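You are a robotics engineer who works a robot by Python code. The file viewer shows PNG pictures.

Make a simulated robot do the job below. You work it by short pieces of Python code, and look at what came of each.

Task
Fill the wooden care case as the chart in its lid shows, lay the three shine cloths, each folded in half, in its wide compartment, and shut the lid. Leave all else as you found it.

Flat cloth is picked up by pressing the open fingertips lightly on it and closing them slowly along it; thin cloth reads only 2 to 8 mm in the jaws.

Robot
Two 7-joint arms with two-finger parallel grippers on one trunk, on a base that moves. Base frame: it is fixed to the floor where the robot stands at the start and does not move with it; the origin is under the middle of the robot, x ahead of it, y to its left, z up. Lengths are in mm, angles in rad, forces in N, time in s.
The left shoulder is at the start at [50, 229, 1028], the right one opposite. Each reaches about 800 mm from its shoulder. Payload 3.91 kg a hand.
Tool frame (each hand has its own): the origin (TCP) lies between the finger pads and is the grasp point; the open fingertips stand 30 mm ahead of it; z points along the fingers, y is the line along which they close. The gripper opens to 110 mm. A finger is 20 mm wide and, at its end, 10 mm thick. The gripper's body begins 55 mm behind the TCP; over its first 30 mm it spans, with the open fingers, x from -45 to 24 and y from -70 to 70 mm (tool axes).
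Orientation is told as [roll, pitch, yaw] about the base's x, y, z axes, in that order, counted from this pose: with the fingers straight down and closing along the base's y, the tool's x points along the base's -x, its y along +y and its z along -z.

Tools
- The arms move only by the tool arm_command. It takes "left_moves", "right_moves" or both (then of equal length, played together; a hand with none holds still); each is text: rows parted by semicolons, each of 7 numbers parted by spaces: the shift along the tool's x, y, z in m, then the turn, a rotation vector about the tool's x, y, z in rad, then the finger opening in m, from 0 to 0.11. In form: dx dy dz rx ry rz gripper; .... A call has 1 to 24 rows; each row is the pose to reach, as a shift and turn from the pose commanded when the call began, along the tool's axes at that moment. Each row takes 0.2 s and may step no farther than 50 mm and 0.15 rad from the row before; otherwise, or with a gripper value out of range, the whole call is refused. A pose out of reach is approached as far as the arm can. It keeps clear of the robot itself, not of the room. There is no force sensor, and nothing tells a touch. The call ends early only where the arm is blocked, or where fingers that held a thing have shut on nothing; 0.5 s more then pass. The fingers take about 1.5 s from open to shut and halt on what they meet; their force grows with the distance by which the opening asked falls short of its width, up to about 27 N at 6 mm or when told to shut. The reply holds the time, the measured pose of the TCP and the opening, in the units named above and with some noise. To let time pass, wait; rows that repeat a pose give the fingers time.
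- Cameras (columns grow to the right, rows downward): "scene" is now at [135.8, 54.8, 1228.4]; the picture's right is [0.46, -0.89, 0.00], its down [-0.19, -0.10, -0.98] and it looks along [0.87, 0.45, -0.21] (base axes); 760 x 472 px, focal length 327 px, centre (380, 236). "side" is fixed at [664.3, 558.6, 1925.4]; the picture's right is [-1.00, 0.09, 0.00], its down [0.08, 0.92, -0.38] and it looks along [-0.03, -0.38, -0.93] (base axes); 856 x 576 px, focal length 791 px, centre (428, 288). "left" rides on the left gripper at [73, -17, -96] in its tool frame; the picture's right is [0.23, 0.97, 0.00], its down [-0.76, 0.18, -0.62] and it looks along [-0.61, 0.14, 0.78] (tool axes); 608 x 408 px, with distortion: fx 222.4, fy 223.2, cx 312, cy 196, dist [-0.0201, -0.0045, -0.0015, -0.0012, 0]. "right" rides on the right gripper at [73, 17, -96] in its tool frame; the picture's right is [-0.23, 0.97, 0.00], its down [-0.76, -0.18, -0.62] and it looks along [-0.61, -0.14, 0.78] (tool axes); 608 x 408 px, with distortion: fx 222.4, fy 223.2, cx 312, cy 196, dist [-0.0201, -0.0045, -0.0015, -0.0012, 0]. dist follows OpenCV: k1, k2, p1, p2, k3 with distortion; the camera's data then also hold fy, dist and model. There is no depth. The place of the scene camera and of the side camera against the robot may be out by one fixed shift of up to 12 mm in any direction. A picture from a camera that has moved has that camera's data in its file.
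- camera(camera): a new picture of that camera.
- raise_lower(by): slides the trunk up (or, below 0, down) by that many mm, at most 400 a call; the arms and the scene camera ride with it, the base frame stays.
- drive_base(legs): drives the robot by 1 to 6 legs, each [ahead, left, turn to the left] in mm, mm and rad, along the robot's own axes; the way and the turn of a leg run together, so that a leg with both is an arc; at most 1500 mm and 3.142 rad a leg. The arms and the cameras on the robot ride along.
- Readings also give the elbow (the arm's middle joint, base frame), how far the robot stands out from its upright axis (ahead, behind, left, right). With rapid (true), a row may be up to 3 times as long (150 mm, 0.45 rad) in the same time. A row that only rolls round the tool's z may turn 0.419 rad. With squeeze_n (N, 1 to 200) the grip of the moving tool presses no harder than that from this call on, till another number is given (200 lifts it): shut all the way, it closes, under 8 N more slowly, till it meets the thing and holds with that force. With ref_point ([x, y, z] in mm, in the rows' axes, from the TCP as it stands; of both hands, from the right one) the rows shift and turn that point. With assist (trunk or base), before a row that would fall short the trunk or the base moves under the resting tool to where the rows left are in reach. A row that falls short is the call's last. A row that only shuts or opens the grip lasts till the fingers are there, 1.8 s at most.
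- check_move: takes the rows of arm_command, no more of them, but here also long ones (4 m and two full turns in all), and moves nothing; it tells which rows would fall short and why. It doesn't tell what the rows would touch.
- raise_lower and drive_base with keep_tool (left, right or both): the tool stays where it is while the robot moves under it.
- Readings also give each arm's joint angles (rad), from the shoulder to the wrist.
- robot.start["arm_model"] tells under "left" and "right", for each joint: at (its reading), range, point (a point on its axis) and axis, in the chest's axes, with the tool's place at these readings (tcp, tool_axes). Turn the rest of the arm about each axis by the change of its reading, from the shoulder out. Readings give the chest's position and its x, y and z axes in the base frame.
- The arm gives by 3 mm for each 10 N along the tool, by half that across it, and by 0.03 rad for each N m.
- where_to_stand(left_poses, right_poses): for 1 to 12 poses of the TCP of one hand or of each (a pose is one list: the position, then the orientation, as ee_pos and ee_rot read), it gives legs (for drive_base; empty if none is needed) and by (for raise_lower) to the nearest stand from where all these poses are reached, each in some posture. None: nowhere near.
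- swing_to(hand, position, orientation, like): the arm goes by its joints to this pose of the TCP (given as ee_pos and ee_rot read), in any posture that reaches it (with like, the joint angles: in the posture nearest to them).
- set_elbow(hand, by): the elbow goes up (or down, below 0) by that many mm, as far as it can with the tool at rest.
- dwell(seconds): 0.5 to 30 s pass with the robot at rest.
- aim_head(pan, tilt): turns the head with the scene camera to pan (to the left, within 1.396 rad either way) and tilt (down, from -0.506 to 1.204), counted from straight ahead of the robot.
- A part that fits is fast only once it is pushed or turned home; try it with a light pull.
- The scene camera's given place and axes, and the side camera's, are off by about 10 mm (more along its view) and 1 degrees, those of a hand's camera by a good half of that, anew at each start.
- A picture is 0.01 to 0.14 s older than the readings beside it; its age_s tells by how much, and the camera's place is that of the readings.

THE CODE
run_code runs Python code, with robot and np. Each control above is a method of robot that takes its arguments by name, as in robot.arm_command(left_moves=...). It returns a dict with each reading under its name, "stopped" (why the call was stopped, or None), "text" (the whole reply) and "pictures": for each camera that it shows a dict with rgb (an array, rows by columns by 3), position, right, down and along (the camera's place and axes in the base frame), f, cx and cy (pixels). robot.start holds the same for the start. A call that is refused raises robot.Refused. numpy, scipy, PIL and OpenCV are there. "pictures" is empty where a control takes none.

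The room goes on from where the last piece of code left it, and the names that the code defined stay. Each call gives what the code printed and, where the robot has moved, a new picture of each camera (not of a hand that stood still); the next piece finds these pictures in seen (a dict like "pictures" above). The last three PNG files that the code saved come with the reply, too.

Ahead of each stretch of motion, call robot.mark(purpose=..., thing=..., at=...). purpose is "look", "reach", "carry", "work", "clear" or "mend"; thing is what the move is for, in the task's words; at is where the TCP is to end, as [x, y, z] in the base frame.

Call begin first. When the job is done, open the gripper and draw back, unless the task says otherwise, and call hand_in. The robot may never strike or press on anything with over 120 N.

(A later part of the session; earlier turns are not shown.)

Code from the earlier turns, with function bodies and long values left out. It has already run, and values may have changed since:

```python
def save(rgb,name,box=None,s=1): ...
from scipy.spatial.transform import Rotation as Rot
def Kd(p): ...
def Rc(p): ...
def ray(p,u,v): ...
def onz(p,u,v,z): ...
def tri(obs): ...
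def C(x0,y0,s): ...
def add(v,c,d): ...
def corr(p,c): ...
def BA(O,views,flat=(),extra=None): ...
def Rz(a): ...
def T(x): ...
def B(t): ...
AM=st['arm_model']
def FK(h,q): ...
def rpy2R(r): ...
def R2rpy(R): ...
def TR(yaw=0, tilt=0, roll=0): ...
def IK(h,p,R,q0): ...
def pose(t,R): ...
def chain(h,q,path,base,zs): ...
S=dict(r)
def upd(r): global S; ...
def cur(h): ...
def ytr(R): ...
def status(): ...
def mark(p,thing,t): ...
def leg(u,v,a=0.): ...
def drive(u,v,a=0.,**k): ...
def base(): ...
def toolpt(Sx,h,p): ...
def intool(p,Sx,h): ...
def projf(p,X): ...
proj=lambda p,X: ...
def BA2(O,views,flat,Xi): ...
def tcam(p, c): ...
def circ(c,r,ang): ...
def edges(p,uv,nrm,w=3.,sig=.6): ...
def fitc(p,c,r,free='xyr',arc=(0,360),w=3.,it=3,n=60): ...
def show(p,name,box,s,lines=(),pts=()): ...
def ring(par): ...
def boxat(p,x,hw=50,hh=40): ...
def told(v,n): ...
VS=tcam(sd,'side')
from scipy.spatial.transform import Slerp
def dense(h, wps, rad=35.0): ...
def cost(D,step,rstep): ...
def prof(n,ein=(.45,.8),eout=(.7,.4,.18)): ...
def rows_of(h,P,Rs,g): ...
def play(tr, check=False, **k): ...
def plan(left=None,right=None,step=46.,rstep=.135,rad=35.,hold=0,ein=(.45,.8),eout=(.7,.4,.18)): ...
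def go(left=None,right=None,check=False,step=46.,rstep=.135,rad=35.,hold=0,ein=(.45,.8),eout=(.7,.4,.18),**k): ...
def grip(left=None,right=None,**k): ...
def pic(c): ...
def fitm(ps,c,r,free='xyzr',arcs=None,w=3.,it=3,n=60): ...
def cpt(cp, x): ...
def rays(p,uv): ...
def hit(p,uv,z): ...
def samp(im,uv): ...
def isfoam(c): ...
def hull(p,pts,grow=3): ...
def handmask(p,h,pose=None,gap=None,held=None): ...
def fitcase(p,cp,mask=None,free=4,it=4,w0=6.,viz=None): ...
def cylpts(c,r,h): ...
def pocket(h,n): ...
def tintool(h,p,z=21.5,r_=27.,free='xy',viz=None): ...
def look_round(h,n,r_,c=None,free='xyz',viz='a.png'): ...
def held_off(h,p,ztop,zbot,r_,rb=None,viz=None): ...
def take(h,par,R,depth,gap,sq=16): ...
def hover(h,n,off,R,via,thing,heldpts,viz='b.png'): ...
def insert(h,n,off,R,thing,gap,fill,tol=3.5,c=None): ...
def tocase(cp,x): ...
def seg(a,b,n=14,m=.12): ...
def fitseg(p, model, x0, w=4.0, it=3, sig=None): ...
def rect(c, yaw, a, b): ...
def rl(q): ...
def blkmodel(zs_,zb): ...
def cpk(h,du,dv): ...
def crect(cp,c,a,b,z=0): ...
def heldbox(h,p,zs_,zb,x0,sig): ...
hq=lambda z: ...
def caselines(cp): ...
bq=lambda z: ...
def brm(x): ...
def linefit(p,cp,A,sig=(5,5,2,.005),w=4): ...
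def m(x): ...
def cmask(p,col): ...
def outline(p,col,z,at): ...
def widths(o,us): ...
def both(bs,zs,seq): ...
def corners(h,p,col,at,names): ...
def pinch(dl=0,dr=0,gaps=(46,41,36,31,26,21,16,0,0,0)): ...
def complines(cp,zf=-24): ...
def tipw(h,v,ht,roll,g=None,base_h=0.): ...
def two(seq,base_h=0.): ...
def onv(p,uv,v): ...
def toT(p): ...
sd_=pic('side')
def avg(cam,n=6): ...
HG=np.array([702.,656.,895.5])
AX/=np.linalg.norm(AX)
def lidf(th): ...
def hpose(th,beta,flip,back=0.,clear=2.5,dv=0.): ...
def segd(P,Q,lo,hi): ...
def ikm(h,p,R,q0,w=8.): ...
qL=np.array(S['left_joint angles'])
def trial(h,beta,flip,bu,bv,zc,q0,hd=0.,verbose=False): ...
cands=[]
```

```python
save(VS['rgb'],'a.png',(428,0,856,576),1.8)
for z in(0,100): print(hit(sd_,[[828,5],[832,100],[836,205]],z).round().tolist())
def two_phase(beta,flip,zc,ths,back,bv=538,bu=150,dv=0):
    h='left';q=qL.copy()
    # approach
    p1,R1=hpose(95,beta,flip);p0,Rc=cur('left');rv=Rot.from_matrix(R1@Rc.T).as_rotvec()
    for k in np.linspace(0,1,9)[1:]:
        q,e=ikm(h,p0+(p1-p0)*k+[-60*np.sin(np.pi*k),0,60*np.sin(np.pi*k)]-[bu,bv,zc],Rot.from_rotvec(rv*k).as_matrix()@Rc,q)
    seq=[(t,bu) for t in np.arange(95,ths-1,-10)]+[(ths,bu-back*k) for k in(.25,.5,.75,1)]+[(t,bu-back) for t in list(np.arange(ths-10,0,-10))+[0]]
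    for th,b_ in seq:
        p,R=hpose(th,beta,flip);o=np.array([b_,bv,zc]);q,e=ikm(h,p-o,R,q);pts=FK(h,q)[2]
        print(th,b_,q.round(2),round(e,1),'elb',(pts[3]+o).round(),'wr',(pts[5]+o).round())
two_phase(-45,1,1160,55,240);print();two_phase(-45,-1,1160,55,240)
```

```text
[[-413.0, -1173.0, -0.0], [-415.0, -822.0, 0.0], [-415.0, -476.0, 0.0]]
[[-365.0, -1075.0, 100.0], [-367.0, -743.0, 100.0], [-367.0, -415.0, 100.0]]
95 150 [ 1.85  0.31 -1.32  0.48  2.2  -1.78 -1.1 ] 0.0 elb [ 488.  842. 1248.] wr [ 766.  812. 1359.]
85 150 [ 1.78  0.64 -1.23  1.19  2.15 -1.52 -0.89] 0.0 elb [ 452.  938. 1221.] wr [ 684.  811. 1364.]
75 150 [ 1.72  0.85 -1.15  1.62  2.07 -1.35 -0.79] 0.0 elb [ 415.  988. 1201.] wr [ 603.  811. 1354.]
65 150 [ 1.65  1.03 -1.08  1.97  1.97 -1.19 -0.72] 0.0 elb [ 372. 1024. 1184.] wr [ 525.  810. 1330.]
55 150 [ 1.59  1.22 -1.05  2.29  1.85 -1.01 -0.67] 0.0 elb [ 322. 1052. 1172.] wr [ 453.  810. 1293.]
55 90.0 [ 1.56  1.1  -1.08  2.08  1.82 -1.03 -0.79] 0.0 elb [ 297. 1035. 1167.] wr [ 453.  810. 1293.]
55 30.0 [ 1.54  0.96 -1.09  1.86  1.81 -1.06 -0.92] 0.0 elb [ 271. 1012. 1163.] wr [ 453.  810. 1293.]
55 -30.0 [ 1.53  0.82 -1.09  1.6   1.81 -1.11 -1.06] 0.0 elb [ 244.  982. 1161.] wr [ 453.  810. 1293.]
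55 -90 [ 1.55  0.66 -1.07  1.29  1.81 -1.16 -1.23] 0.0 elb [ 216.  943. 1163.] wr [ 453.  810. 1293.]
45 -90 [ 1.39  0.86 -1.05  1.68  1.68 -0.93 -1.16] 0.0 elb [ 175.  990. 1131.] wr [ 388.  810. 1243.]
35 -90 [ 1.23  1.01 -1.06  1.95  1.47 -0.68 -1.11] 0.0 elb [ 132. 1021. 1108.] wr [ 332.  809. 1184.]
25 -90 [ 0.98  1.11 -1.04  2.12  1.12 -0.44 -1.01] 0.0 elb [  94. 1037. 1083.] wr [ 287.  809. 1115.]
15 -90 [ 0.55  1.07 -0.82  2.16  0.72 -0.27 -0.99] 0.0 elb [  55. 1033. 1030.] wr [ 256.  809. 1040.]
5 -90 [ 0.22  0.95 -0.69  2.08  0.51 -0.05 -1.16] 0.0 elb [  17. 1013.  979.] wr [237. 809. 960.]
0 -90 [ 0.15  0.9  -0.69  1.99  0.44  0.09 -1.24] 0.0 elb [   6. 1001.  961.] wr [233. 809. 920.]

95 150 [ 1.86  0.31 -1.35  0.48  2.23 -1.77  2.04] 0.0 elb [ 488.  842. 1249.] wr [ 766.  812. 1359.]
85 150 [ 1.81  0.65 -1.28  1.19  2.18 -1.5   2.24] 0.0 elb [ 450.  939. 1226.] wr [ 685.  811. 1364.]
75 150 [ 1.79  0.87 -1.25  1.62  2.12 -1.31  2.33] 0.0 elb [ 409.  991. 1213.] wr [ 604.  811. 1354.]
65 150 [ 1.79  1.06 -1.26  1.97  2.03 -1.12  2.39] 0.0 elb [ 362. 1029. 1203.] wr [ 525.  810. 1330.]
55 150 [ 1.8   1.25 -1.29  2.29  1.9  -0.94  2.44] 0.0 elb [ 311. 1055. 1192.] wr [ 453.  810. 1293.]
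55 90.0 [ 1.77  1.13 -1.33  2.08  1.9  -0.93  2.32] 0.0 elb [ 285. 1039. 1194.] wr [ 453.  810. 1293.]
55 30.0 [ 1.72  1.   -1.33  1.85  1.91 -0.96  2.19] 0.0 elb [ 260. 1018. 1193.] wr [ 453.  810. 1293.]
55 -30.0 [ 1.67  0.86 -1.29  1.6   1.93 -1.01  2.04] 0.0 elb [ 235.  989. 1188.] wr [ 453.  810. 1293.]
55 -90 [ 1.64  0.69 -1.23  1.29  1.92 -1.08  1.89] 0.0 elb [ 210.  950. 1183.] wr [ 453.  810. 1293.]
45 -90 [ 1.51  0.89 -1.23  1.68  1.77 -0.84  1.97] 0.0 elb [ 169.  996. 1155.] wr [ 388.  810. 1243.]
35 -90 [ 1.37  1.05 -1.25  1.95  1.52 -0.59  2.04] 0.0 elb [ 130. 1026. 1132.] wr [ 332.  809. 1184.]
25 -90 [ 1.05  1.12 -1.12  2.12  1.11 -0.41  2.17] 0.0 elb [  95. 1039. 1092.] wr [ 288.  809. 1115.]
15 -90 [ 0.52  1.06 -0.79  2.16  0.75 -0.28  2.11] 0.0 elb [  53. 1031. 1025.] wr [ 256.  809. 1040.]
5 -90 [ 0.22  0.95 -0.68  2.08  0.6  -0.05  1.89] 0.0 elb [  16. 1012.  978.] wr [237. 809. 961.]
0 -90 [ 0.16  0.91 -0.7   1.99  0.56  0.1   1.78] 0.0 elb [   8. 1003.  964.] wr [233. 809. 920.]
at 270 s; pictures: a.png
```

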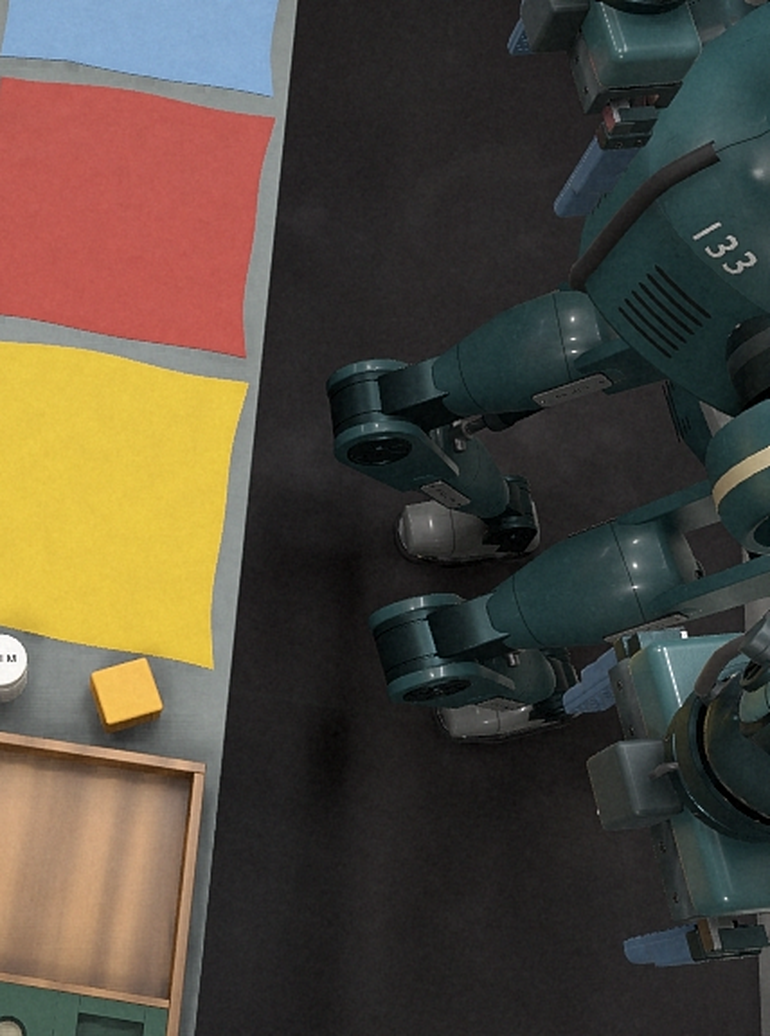

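```python
def two_phase(beta,flip,zc,ths,b2,bv=538,bu=150):
    h='left';q=qL.copy()
    p1,R1=hpose(95,beta,flip,back=45);p0,Rc=cur('left');p0=p0+[0,0,zc-1160];rv=Rot.from_matrix(R1@Rc.T).as_rotvec()
    for k in np.linspace(0,1,9)[1:]:
        q,e=ikm(h,p0+(p1-p0)*k+[-50*np.sin(np.pi*k),0,50*np.sin(np.pi*k)]-[bu,bv,zc],Rot.from_rotvec(rv*k).as_matrix()@Rc,q);print('appr',q.round(2),round(e,1))
    b1=np.array([bu,bv]);b2=np.array(b2)
    seq=[(t,b1) for t in (95,83,ths)]+[(ths,b1+(b2-b1)*k) for k in(.5,1)]+[(t,b2) for t in list(np.arange(ths-9,0,-9))+[0]]
    for th,b_ in seq:
        p,R=hpose(th,beta,flip);o=np.array([*b_,zc]);q,e=ikm(h,p-o,R,q);pts=FK(h,q)[2]
        print(th,b_,q.round(2),round(e,1),'elb',(pts[3]+o).round(),'wr',(pts[5]+o).round())
two_phase(-40,-1,1260,72,(-5,520));print();two_phase(-40,-1,1260,72,(-5,480))
```

```text
appr [ 1.79  0.1  -1.67  1.21  1.86 -1.63  1.29] 0.0
appr [ 1.88  0.2  -1.72  1.24  2.04 -1.61  1.41] 0.0
appr [ 1.92  0.29 -1.72  1.24  2.15 -1.62  1.53] 0.0
appr [ 1.93  0.37 -1.68  1.2   2.22 -1.64  1.64] 0.0
appr [ 1.91  0.42 -1.64  1.13  2.25 -1.65  1.75] 0.0
appr [ 1.87  0.46 -1.59  1.01  2.27 -1.67  1.85] 0.0
appr [ 1.83  0.46 -1.53  0.86  2.26 -1.68  1.93] 0.0
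appr [ 1.78  0.41 -1.45  0.64  2.23 -1.7   1.99] 0.0
95 [150 538] [ 1.7   0.43 -1.4   0.78  2.17 -1.6   2.05] 0.0 elb [ 487.  880. 1301.] wr [ 767.  798. 1372.]
83 [150 538] [ 1.67  0.77 -1.35  1.46  2.07 -1.32  2.25] 0.0 elb [ 435.  968. 1287.] wr [ 667.  797. 1375.]
72 [150 538] [ 1.66  0.99 -1.36  1.89  1.93 -1.1   2.36] 0.0 elb [ 385. 1015. 1281.] wr [ 576.  797. 1360.]
72 [ 72.5 529. ] [ 1.63  0.83 -1.34  1.54  1.96 -1.18  2.16] 0.0 elb [ 346.  973. 1277.] wr [ 576.  797. 1360.]
72 [ -5 520] [ 1.61  0.61 -1.29  1.09  1.96 -1.29  1.93] 0.0 elb [ 310.  910. 1277.] wr [ 576.  797. 1360.]
63 [ -5 520] [ 1.52  0.83 -1.26  1.53  1.84 -1.08  2.05] 0.0 elb [ 269.  965. 1255.] wr [ 505.  796. 1334.]
54 [ -5 520] [ 1.43  1.01 -1.27  1.85  1.67 -0.87  2.14] 0.0 elb [ 226. 1001. 1241.] wr [ 439.  796. 1298.]
45 [ -5 520] [ 1.28  1.15 -1.26  2.1   1.4  -0.67  2.25] 0.0 elb [ 185. 1024. 1225.] wr [ 379.  795. 1252.]
36 [ -5 520] [ 0.91  1.23 -1.08  2.27  0.98 -0.53  2.39] 0.0 elb [ 146. 1035. 1193.] wr [ 327.  795. 1197.]
27 [ -5 520] [ 0.24  1.15 -0.62  2.34  0.62 -0.45  2.34] 0.0 elb [  94. 1027. 1130.] wr [ 285.  795. 1135.]
18 [ -5 520] [-0.17  0.97 -0.41  2.3   0.44 -0.26  2.1 ] 0.0 elb [  33. 1000. 1078.] wr [ 252.  795. 1067.]
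9 [ -5 520] [-0.31  0.84 -0.42  2.14  0.34  0.02  1.89] 0.0 elb [  -2.  975. 1052.] wr [231. 795. 995.]
0 [ -5 520] [-0.31  0.74 -0.5   1.91  0.26  0.33  1.76] 0.0 elb [ -10.  952. 1031.] wr [221. 795. 920.]

appr [ 1.79  0.1  -1.67  1.21  1.86 -1.63  1.29] 0.0
appr [ 1.88  0.2  -1.72  1.24  2.04 -1.61  1.41] 0.0
appr [ 1.92  0.29 -1.72  1.24  2.15 -1.62  1.53] 0.0
appr [ 1.93  0.37 -1.68  1.2   2.22 -1.64  1.64] 0.0
appr [ 1.91  0.42 -1.64  1.13  2.25 -1.65  1.75] 0.0
appr [ 1.87  0.46 -1.59  1.01  2.27 -1.67  1.85] 0.0
appr [ 1.83  0.46 -1.53  0.86  2.26 -1.68  1.93] 0.0
appr [ 1.78  0.41 -1.45  0.64  2.23 -1.7   1.99] 0.0
95 [150 538] [ 1.7   0.43 -1.4   0.78  2.17 -1.6   2.05] 0.0 elb [ 487.  880. 1301.] wr [ 767.  798. 1372.]
83 [150 538] [ 1.67  0.77 -1.35  1.46  2.07 -1.32  2.25] 0.0 elb [ 435.  968. 1287.] wr [ 667.  797. 1375.]
72 [150 538] [ 1.66  0.99 -1.36  1.89  1.93 -1.1   2.36] 0.0 elb [ 385. 1015. 1281.] wr [ 576.  797. 1360.]
72 [ 72.5 509. ] [ 1.62  0.86 -1.32  1.53  1.98 -1.2   2.12] 0.0 elb [ 339.  961. 1275.] wr [ 576.  797. 1360.]
72 [ -5 480] [ 1.61  0.66 -1.27  1.05  1.98 -1.34  1.86] 0.0 elb [ 301.  884. 1275.] wr [ 576.  797. 1360.]
63 [ -5 480] [ 1.5   0.89 -1.23  1.5   1.89 -1.13  1.95] 0.0 elb [ 254.  939. 1252.] wr [ 505.  796. 1334.]
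54 [ -5 480] [ 1.39  1.09 -1.22  1.82  1.77 -0.9   2.  ] 0.0 elb [ 205.  975. 1238.] wr [ 439.  796. 1298.]
45 [ -5 480] [ 1.27  1.25 -1.25  2.07  1.59 -0.65  2.04] 0.0 elb [ 157.  997. 1232.] wr [ 379.  795. 1252.]
36 [ -5 480] [ 1.06  1.37 -1.26  2.24  1.23 -0.39  2.18] 0.0 elb [ 118. 1009. 1226.] wr [ 327.  795. 1197.]
27 [ -5 480] [ 0.19  1.33 -0.59  2.31  0.71 -0.26  2.33] 0.0 elb [  77. 1008. 1180.] wr [ 285.  795. 1135.]
18 [ -5 480] [-0.27  1.12 -0.31  2.26  0.57 -0.11  2.07] 0.0 elb [  26.  985. 1119.] wr [ 252.  795. 1067.]
9 [ -5 480] [-0.36  0.98 -0.37  2.11  0.47  0.14  1.86] 0.0 elb [  -1.  963. 1087.] wr [231. 795. 995.]
0 [ -5 480] [-0.32  0.87 -0.5   1.88  0.37  0.43  1.75] 0.0 elb [  -3.  940. 1057.] wr [221. 795. 920.]
at 270 s; pictures: none, as the robot has not moved
```

```python
pG,RG=hpose(95,-40,-1);pP,_=hpose(95,-40,-1,back=45)
print(pG.round(1),pP.round(1))
mark('reach','lid of the care case',pG)
r=upd(robot.raise_lower(by=100));print(r['stopped']);status()
p0,Rc=cur('left');sl=Slerp([0,1],Rot.from_matrix([Rc,RG]))
way=[(np.array([640,600,1215.]),sl(.5).as_matrix(),30),(np.array([680,680,1272.]),sl(.85).as_matrix(),36),(pP,RG,36)]
go(left=way,check=True,rad=60)
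```

```text
[ 755.2  675.6 1226.5] [ 758.1  704.5 1260.9]
None
left [ 647.9  497.6 1099.6] ytr [-0.004  0.002  0.106] gap 21.6 q [ 1.59 -0.01 -1.51  1.15  1.52 -1.74  1.15] elb [ 509.  743. 1269.]
right [ 461.4  500.5 1097.7] ytr [-0.004 -0.     0.103] gap 19.9 q [ 1.63  0.49 -1.53  2.2   1.63 -1.49  1.71] elb [ 483.  181. 1279.]
base [150.052 537.785   0.001] chest [ 150.1  537.8 1261.6] t 271.6
every row is in reach
at 272 s; pictures: scene, right, left, side
```

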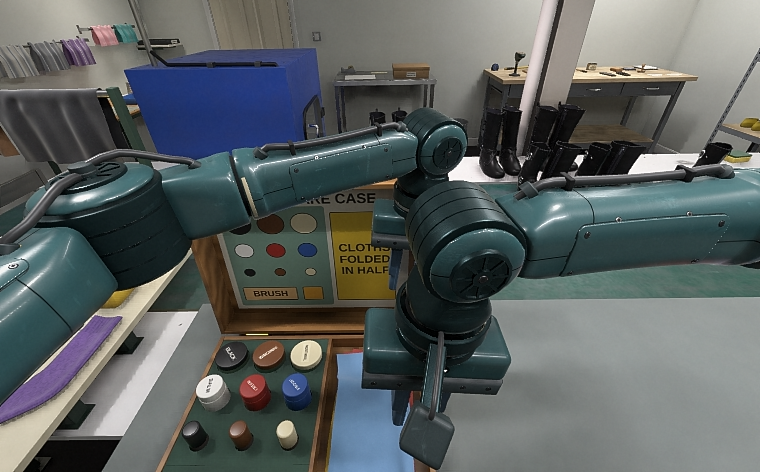

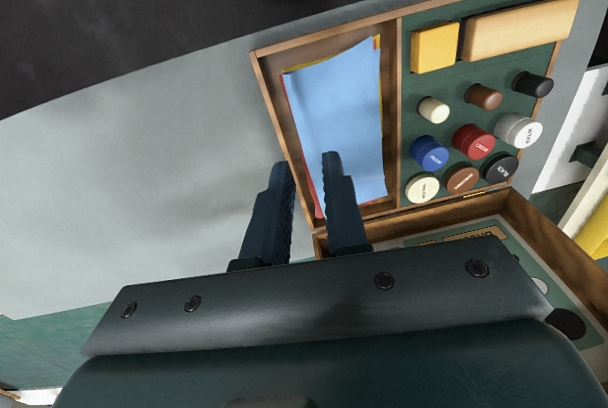

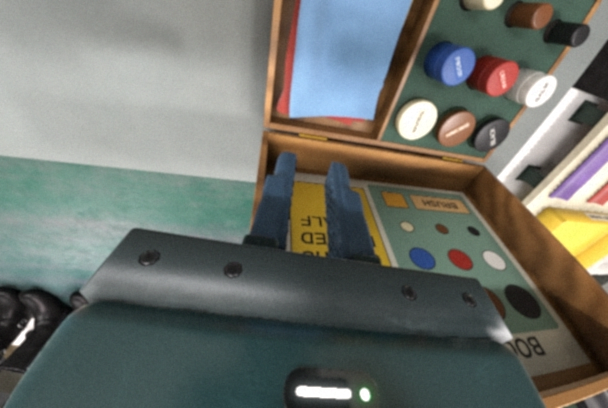

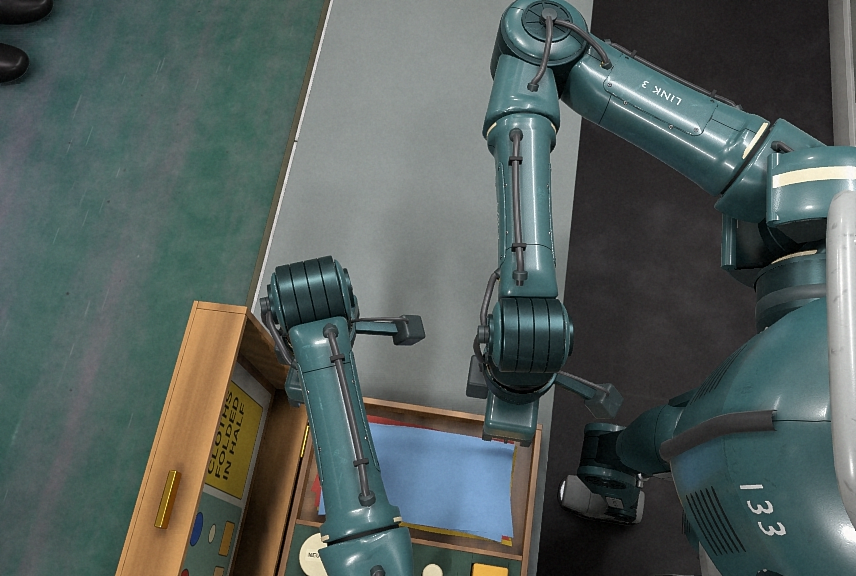

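```python
def clearance(tr,th=95):
    r_,n_=lidf(th);out=[]
    for P,R,g in zip(*tr):
        pts=[[x,y,z] for x in(-10,10) for y in(-g/2-12,g/2+12) for z in(30,0,-30)]+[[x,y,z] for x in(-45,24) for y in(-70,0,70) for z in(-55,-85,-120)]+[[95,-17+y,-96+z] for y in(-20,20) for z in(-20,20)]
        X=P+np.array(pts)@R.T-HG;L=np.c_[X@r_,X@n_,X@AX]
        out.append(np.linalg.norm(np.maximum(np.maximum([0,0,-190]-L,L-[303,58,190]),0),axis=1).min())
    return np.round(out)
tr=plan(left=way,rad=60);cl=clearance(tr['left']);print(cl)
if cl.min()>18:
    r=play(tr);print(r['stopped']);status()
    lf=pic('left');save(avg('left'),'a.png',(170,60,470,280),4)
    sc_=pic('scene');c=projf(sc_,np.array([753,656,1210.]))[0];save(avg('scene'),'b.png',(int(c[0]-60),int(c[1]-60),int(c[0]+60),int(c[1]+30)),8)
    sd_=pic('side');save(sd_['rgb'],'c.png',(100,430,240,576),6)
```

```text
[33. 28. 17. 12. 22. 36. 48. 57. 53. 47. 43. 40. 39. 38. 37. 36.]
at 272 s; pictures: none, as the robot has not moved
```

```python
way=[(np.array([612,590,1200.]),sl(.42).as_matrix(),30),(np.array([675,680,1272.]),sl(.85).as_matrix(),36),(pP,RG,36)]
tr=plan(left=way,rad=60);cl=clearance(tr['left']);print(cl)
camu=[(P+R@[95,-17,-96])[:2].round().tolist() for P,R in zip(*tr['left'][:2])];print(camu[:7])
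if cl.min()>20:
    r=play(tr);print(r['stopped']);status()
    lf=pic('left');save(avg('left'),'a.png',(170,60,470,280),4)
    sc_=pic('scene');c=projf(sc_,np.array([753,656,1210.]))[0];save(avg('scene'),'b.png',(int(c[0]-60),int(c[1]-60),int(c[0]+60),int(c[1]+30)),8)
    sd_=pic('side');save(sd_['rgb'],'c.png',(100,430,240,576),6)
```

```text
[35. 33. 29. 29. 35. 43. 52. 60. 67. 56. 48. 43. 39. 38. 37. 36.]
[[553.0, 475.0], [554.0, 483.0], [556.0, 494.0], [559.0, 506.0], [564.0, 520.0], [574.0, 535.0], [587.0, 551.0]]
left off by [-0.1  1.5  0. ]
None
left [ 757.9  706.1 1260.9] ytr [ 1.654 -0.702  0.122] gap 36.5 q [ 1.7   0.39 -1.19  0.63  2.01 -1.77  2.02] elb [ 490.  869. 1307.]
right [ 461.6  500.5 1098.3] ytr [-0.004  0.002  0.103] gap 19.9 q [ 1.63  0.49 -1.53  2.2   1.64 -1.49  1.71] elb [ 483.  181. 1279.]
base [149.884 537.637   0.001] chest [ 149.9  537.6 1260.6] t 275.3
Traceback (most recent call last):
  File "code107", line 6, in <module>
    lf=pic('left');save(avg('left'),'a.png',(170,60,470,280),4)
  File "code16", line 66, in pic
    r=upd(robot.camera(camera=c));return tcam(r['pictures'][c],c)
                                         ~~~~^^^^^^^^^^^^^^^^^^^^
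  File "code15", line 8, in tcam
    q=corr(p,CC[c]) if c else dict(p)
      ~~~~^^^^^^^^^
  File "code5", line 24, in corr
    q=dict(p);R=Rc(p)
                ~~^^^
TypeError: 'numpy.ndarray' object is not callable
at 275 s; pictures: scene, left, side
```

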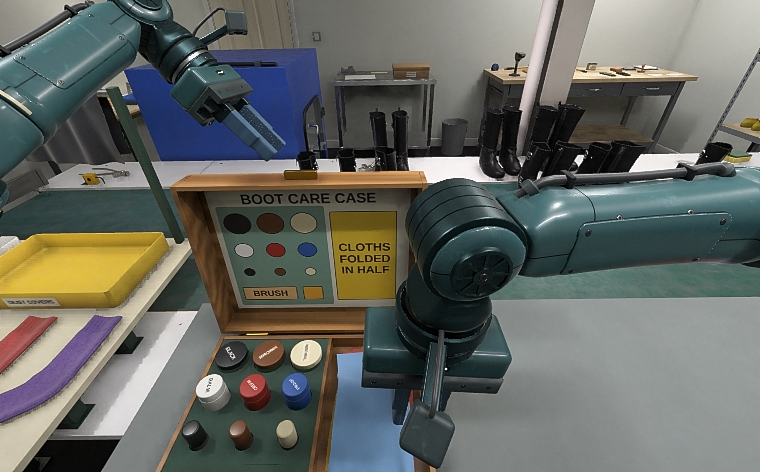

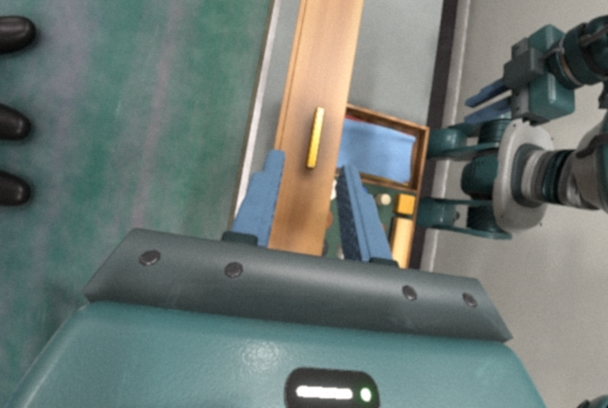

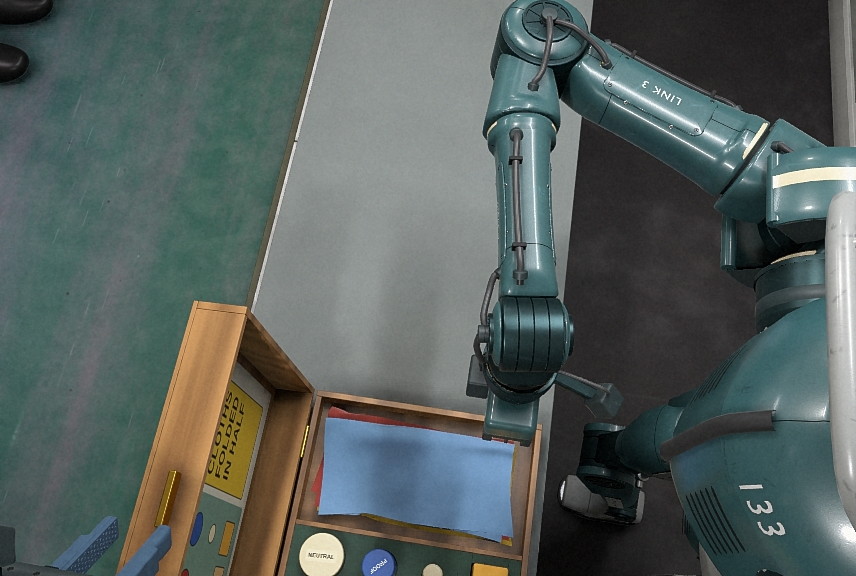

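```python
def Rc(p): return np.array([p['right'],p['down'],p['along']],float)
lf=pic('left');save(avg('left'),'a.png',(260,80,380,200),8)
sc_=pic('scene');save(avg('scene'),'b.png',(240,115,340,195),10)
sd_=pic('side');save(avg('side'),'c.png',(80,456,200,576),8)
H4=np.array([[750,631.5,1208.5],[757.5,631.5,1207.8],[750,681,1208.5],[757.5,681,1207.8]])
print('pred left',((projf(lf,H4)-[260,80])*8).round());print('pred scene',((projf(sc_,H4)-[240,115])*10).round())
P,R=cur('left');tips=np.array([P+R@[x,y,30] for x in(-10,10) for y in(-18.2,18.2)]);print(tips.round(1))
print('tips scene',((projf(sc_,tips)-[240,115])*10).round());print('tips side',((projf(sd_,tips)-[80,456])*8).round());print('tips left',((projf(lf,tips)-[260,80])*8).round())
```

```text
pred left [[488. 235.]
 [415. 218.]
 [404. 716.]
 [330. 701.]]
pred scene [[751. 549.]
 [760. 533.]
 [424. 553.]
 [437. 537.]]
[[ 773.4  694.3 1230. ]
 [ 737.1  694.1 1233.4]
 [ 774.7  679.1 1242.9]
 [ 738.4  678.9 1246.3]]
tips scene [[349. 360.]
 [278. 427.]
 [435. 273.]
 [369. 335.]]
tips side [[325. 646.]
 [650. 700.]
 [313. 481.]
 [640. 534.]]
tips left [[169. 781.]
 [584. 858.]
 [204. 570.]
 [653. 661.]]
at 275 s; pictures: a.png, b.png, c.png
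```

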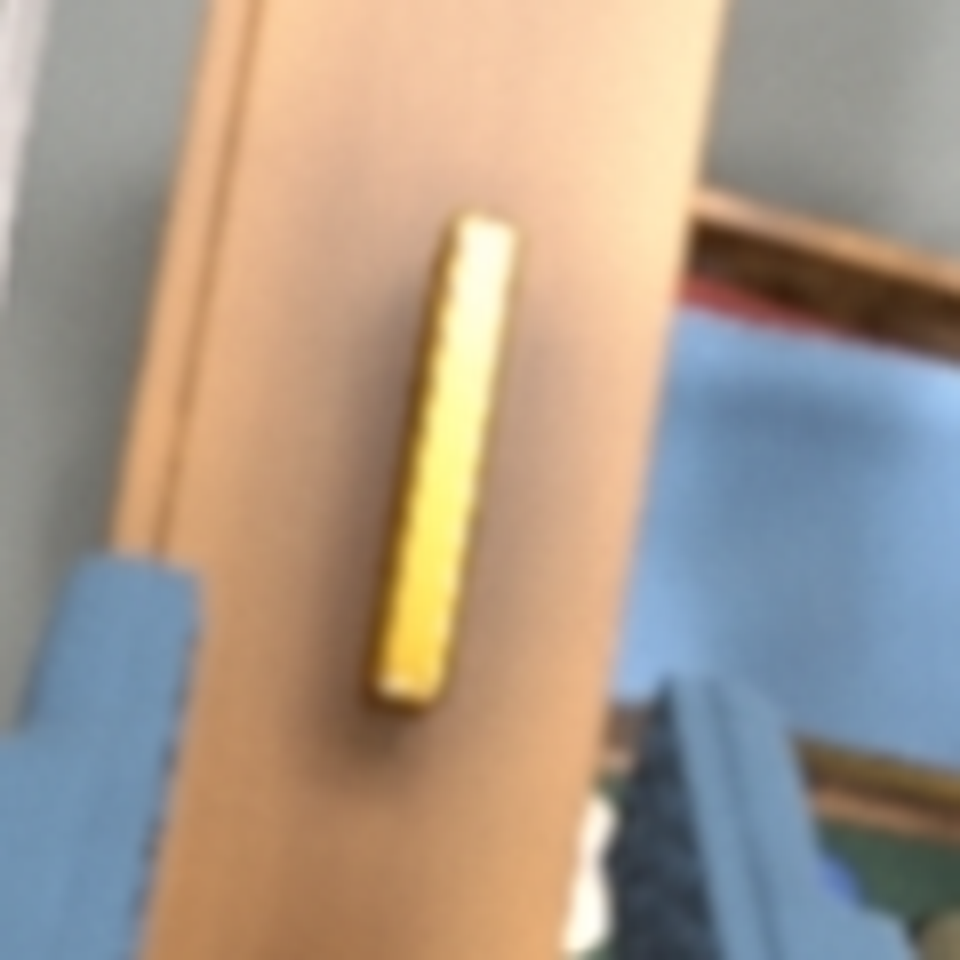

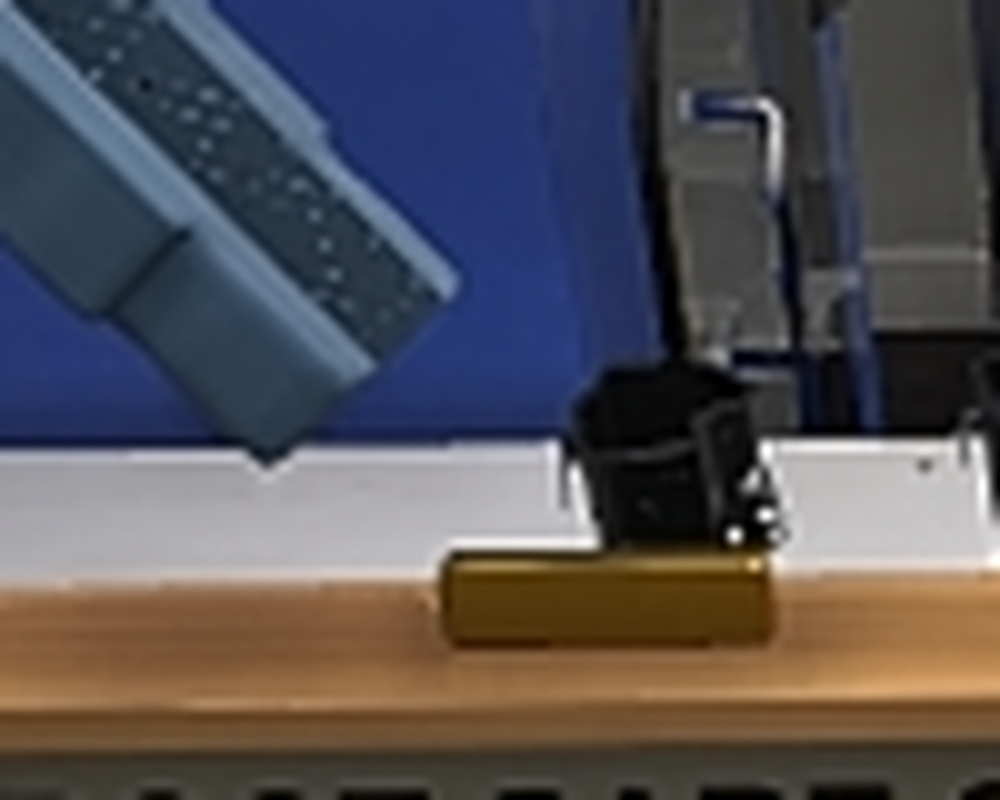

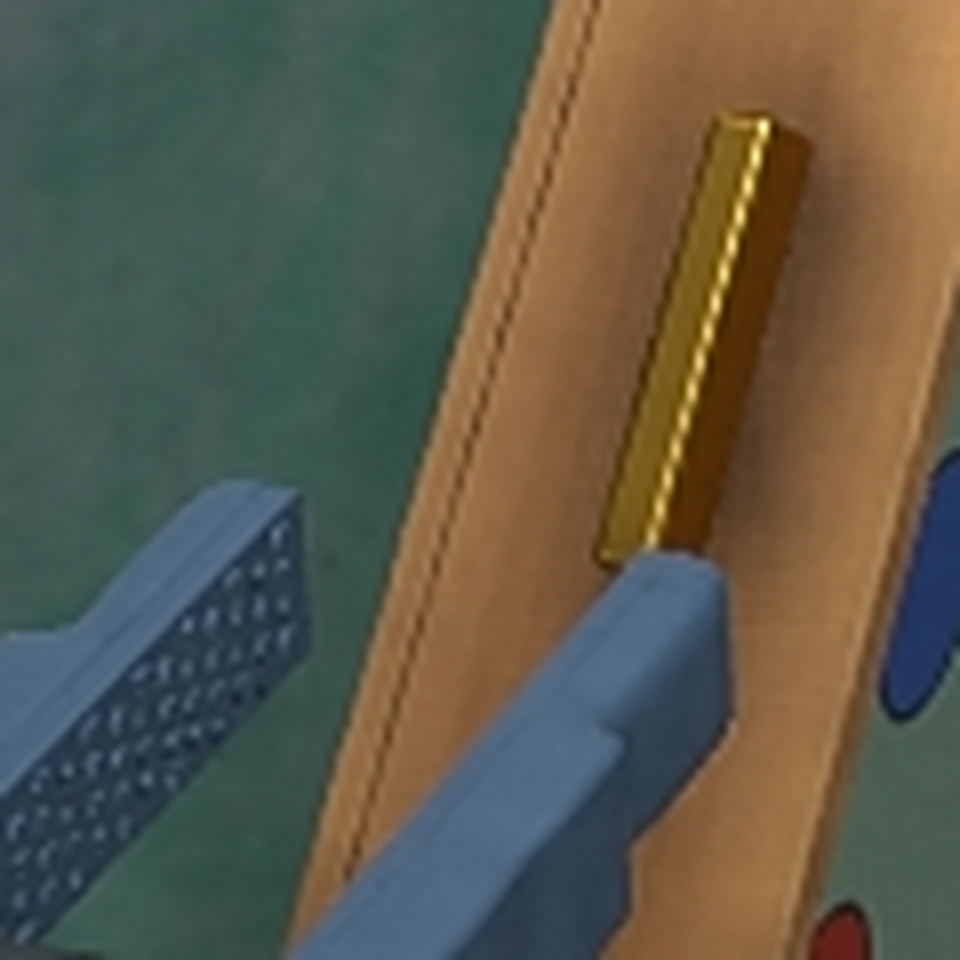

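```python
HG=np.array([699.4,654.5,898.7])
pG,RG=hpose(95,-40,-1,clear=2.2);pM,_=hpose(95,-40,-1,clear=2.2,back=22)
mark('reach','lid of the care case',pG)
r=go(left=[(pM,RG,30),(pG,RG,24)],step=14,rad=15);print(r['stopped']);status()
lf=pic('left');save(avg('left'),'a.png',(250,100,390,240),7)
sc_=pic('scene');save(avg('scene'),'b.png',(250,125,350,205),10)
```

```text
None
left [ 752.5  673.9 1229.2] ytr [ 1.656 -0.691  0.11 ] gap 24.7 q [ 1.62  0.43 -1.19  0.82  1.99 -1.65  2.12] elb [ 489.  878. 1283.]
right [ 461.6  500.4 1098.3] ytr [-0.004  0.002  0.103] gap 19.9 q [ 1.63  0.49 -1.53  2.2   1.64 -1.49  1.71] elb [ 483.  181. 1279.]
base [149.981 537.663   0.001] chest [ 150.   537.7 1260.6] t 276.8
at 277 s; pictures: scene, left, side, a.png, b.png
```

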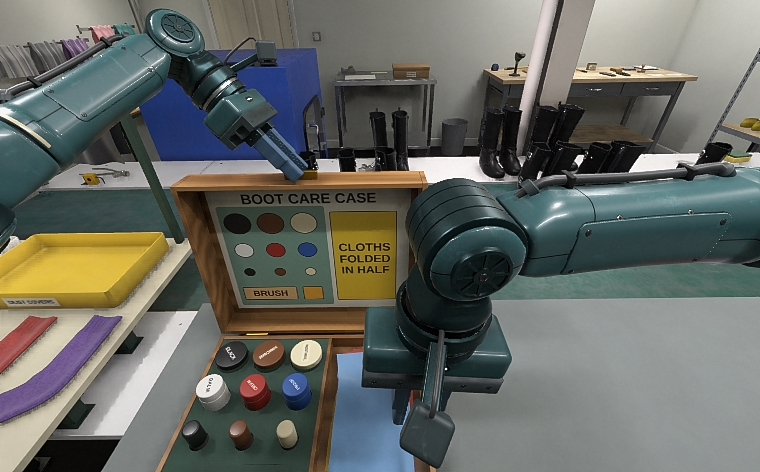

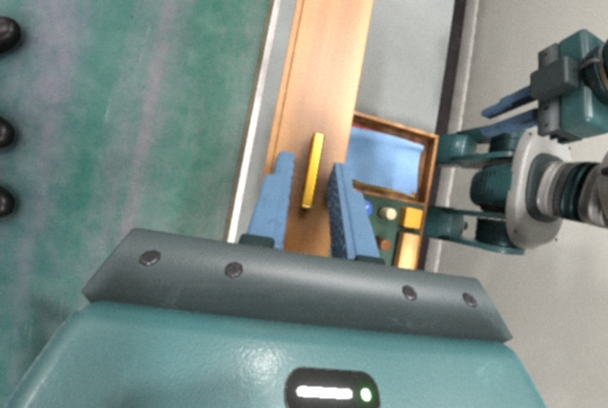

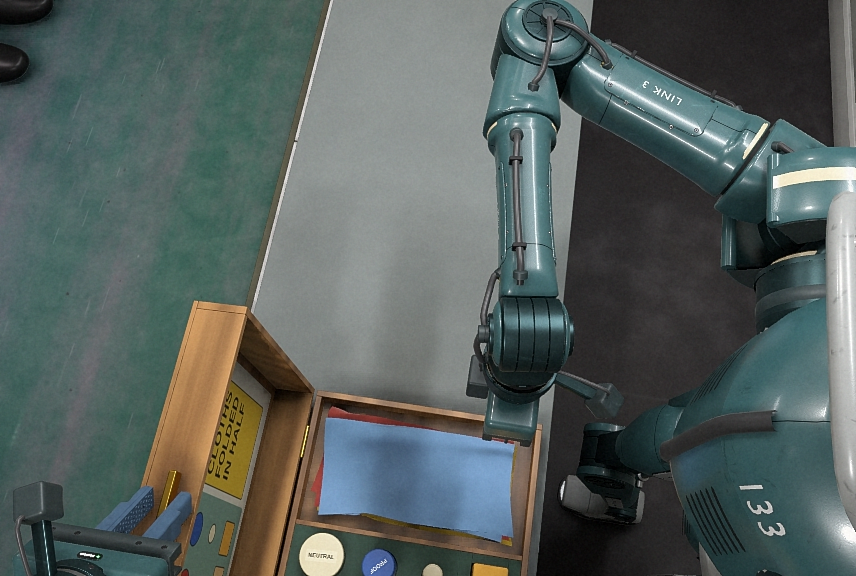

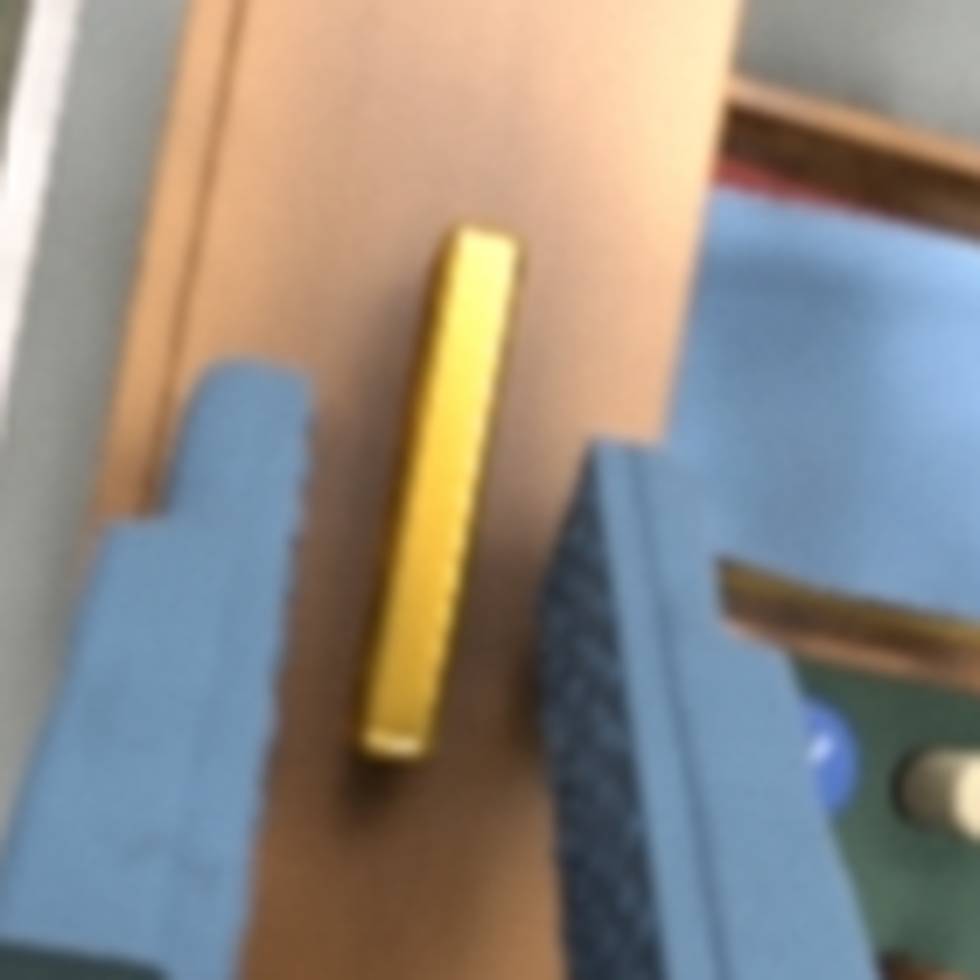

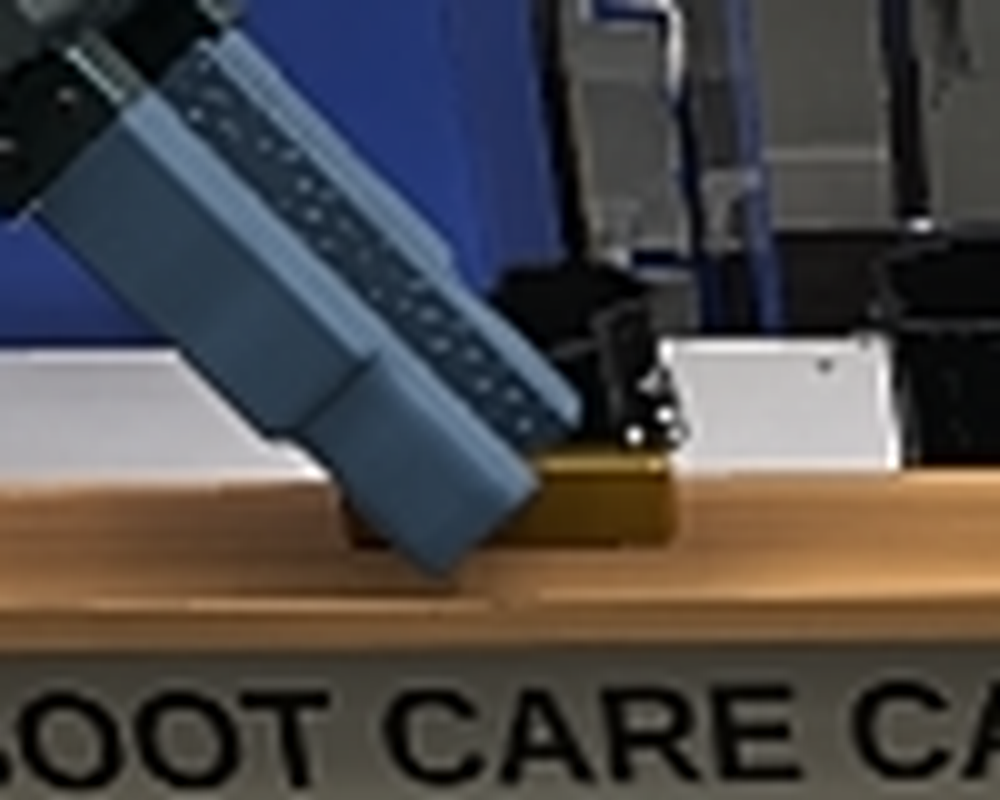

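```python
def arc(a,b,rate,ein=(.3,.6,.85),eout=(.8,.55,.3,.12),clear=2.2):
    n=1
    while prof(n,ein,eout)[-1]*rate<abs(b-a): n+=1
    fr=prof(n,ein,eout);th=a+(b-a)*fr/fr[-1];W=[hpose(t,-40,-1,clear=clear) for t in th]
    return {'left':(np.array([w[0] for w in W]),np.array([w[1] for w in W]),np.zeros(len(W)))}
mark('work','lid of the care case',hpose(72,-40,-1)[0])
grip(0,None,squeeze_n=14);status()
if 4<S['left_finger_gap']<11:
    tr=arc(95,72,4.);print(len(tr['left'][0]))
    r=play(tr);print(r['stopped']);status()
save(avg('left'),'a.png',(250,100,390,240),7)
```

```text
left [ 752.1  674.  1229.5] ytr [ 1.655 -0.691  0.112] gap 7.7 q [ 1.62  0.43 -1.19  0.82  1.99 -1.66  2.12] elb [ 489.  878. 1283.]
right [ 461.6  500.5 1098.3] ytr [-0.004  0.002  0.103] gap 19.9 q [ 1.63  0.49 -1.53  2.2   1.64 -1.49  1.71] elb [ 483.  181. 1279.]
base [149.955 537.759   0.001] chest [ 150.   537.8 1260.6] t 278.0
10
left off by [-0.3  0.5  1.4]
None
left [ 618.9  673.8 1225.4] ytr [ 1.324 -0.661 -0.41 ] gap 7.7 q [ 1.48  0.96 -1.12  1.9   1.84 -1.2   2.41] elb [ 392. 1011. 1252.]
right [ 461.2  500.4 1098.4] ytr [-0.004  0.002  0.103] gap 19.9 q [ 1.63  0.49 -1.53  2.2   1.64 -1.49  1.71] elb [ 483.  181. 1278.]
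base [149.808 537.927   0.001] chest [ 149.8  537.9 1259.7] t 280.3
at 280 s; pictures: scene, left, side, a.png
```

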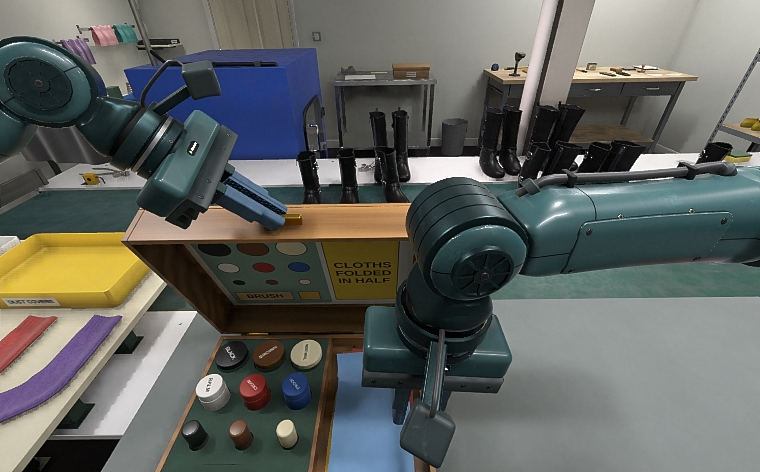

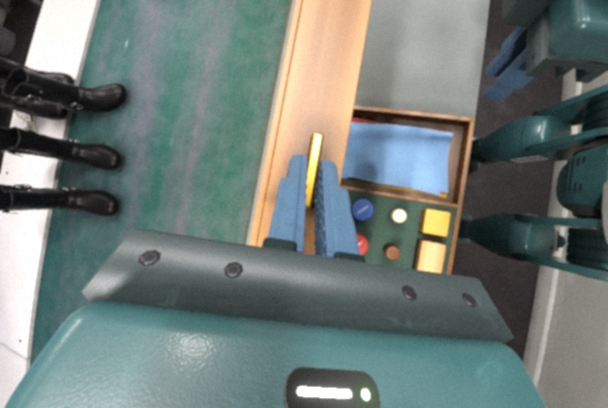

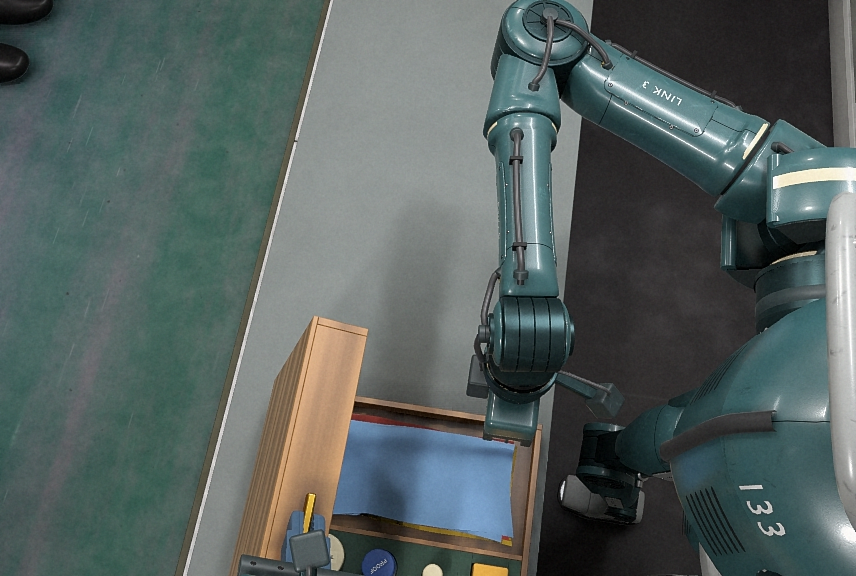

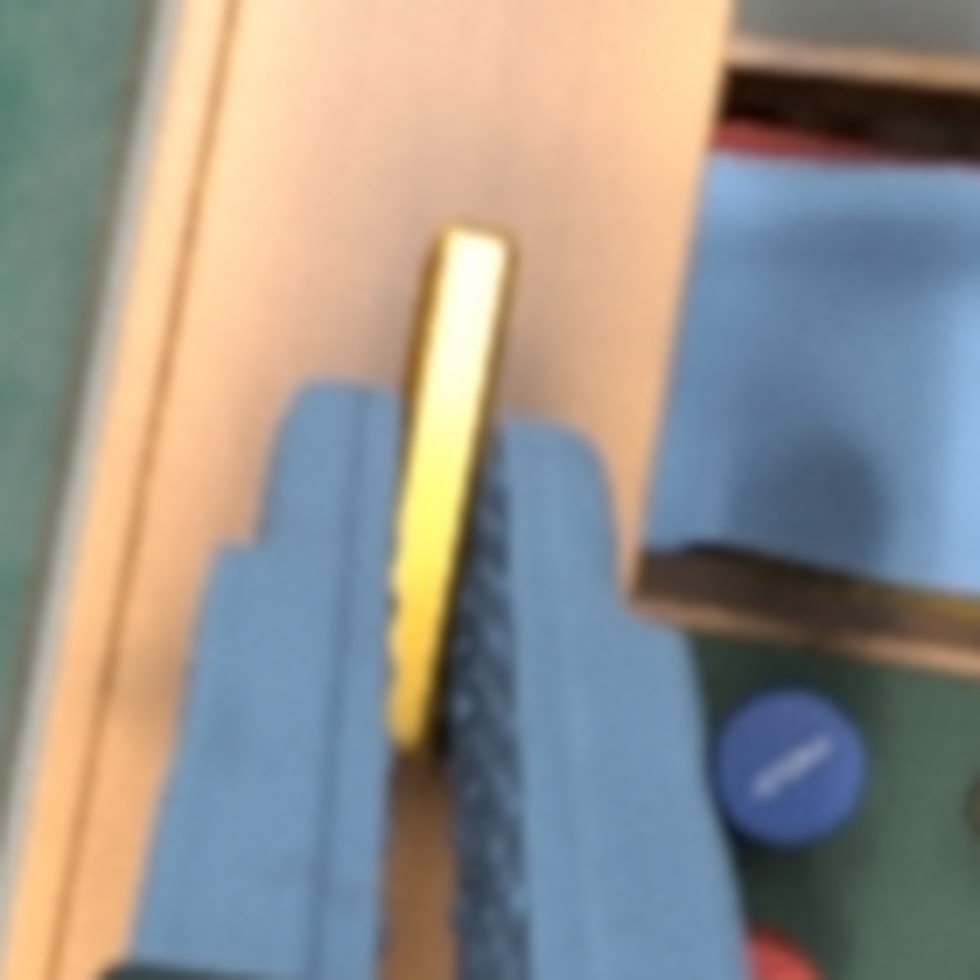

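```python
p72=cur('left')
r=drive(0,498,keep_tool='left');print(r['stopped']);status()
print((cur('left')[0]-p72[0]).round(1))
tr=arc(72,0.3,4.5);print(len(tr['left'][0]));play(tr,check=True)
save(avg('left'),'a.png',(250,100,390,240),7)
```

```text
None
left [ 620.5  673.6 1224.5] ytr [ 1.324 -0.663 -0.405] gap 7.7 q [ 1.54  0.64 -1.14  1.12  1.87 -1.36  1.94] elb [ 310.  898. 1260.]
right [ 312.2  459.9 1098.4] ytr [-0.005  0.002  0.105] gap 19.9 q [ 1.63  0.49 -1.53  2.2   1.64 -1.49  1.71] elb [ 333.  141. 1279.]
base [  0.844 497.688  -0.001] chest [   0.8  497.7 1260.2] t 283.9
[ 1.6 -0.2 -0.9]
20
every row is in reach
at 284 s; pictures: scene, right, side, a.png
```

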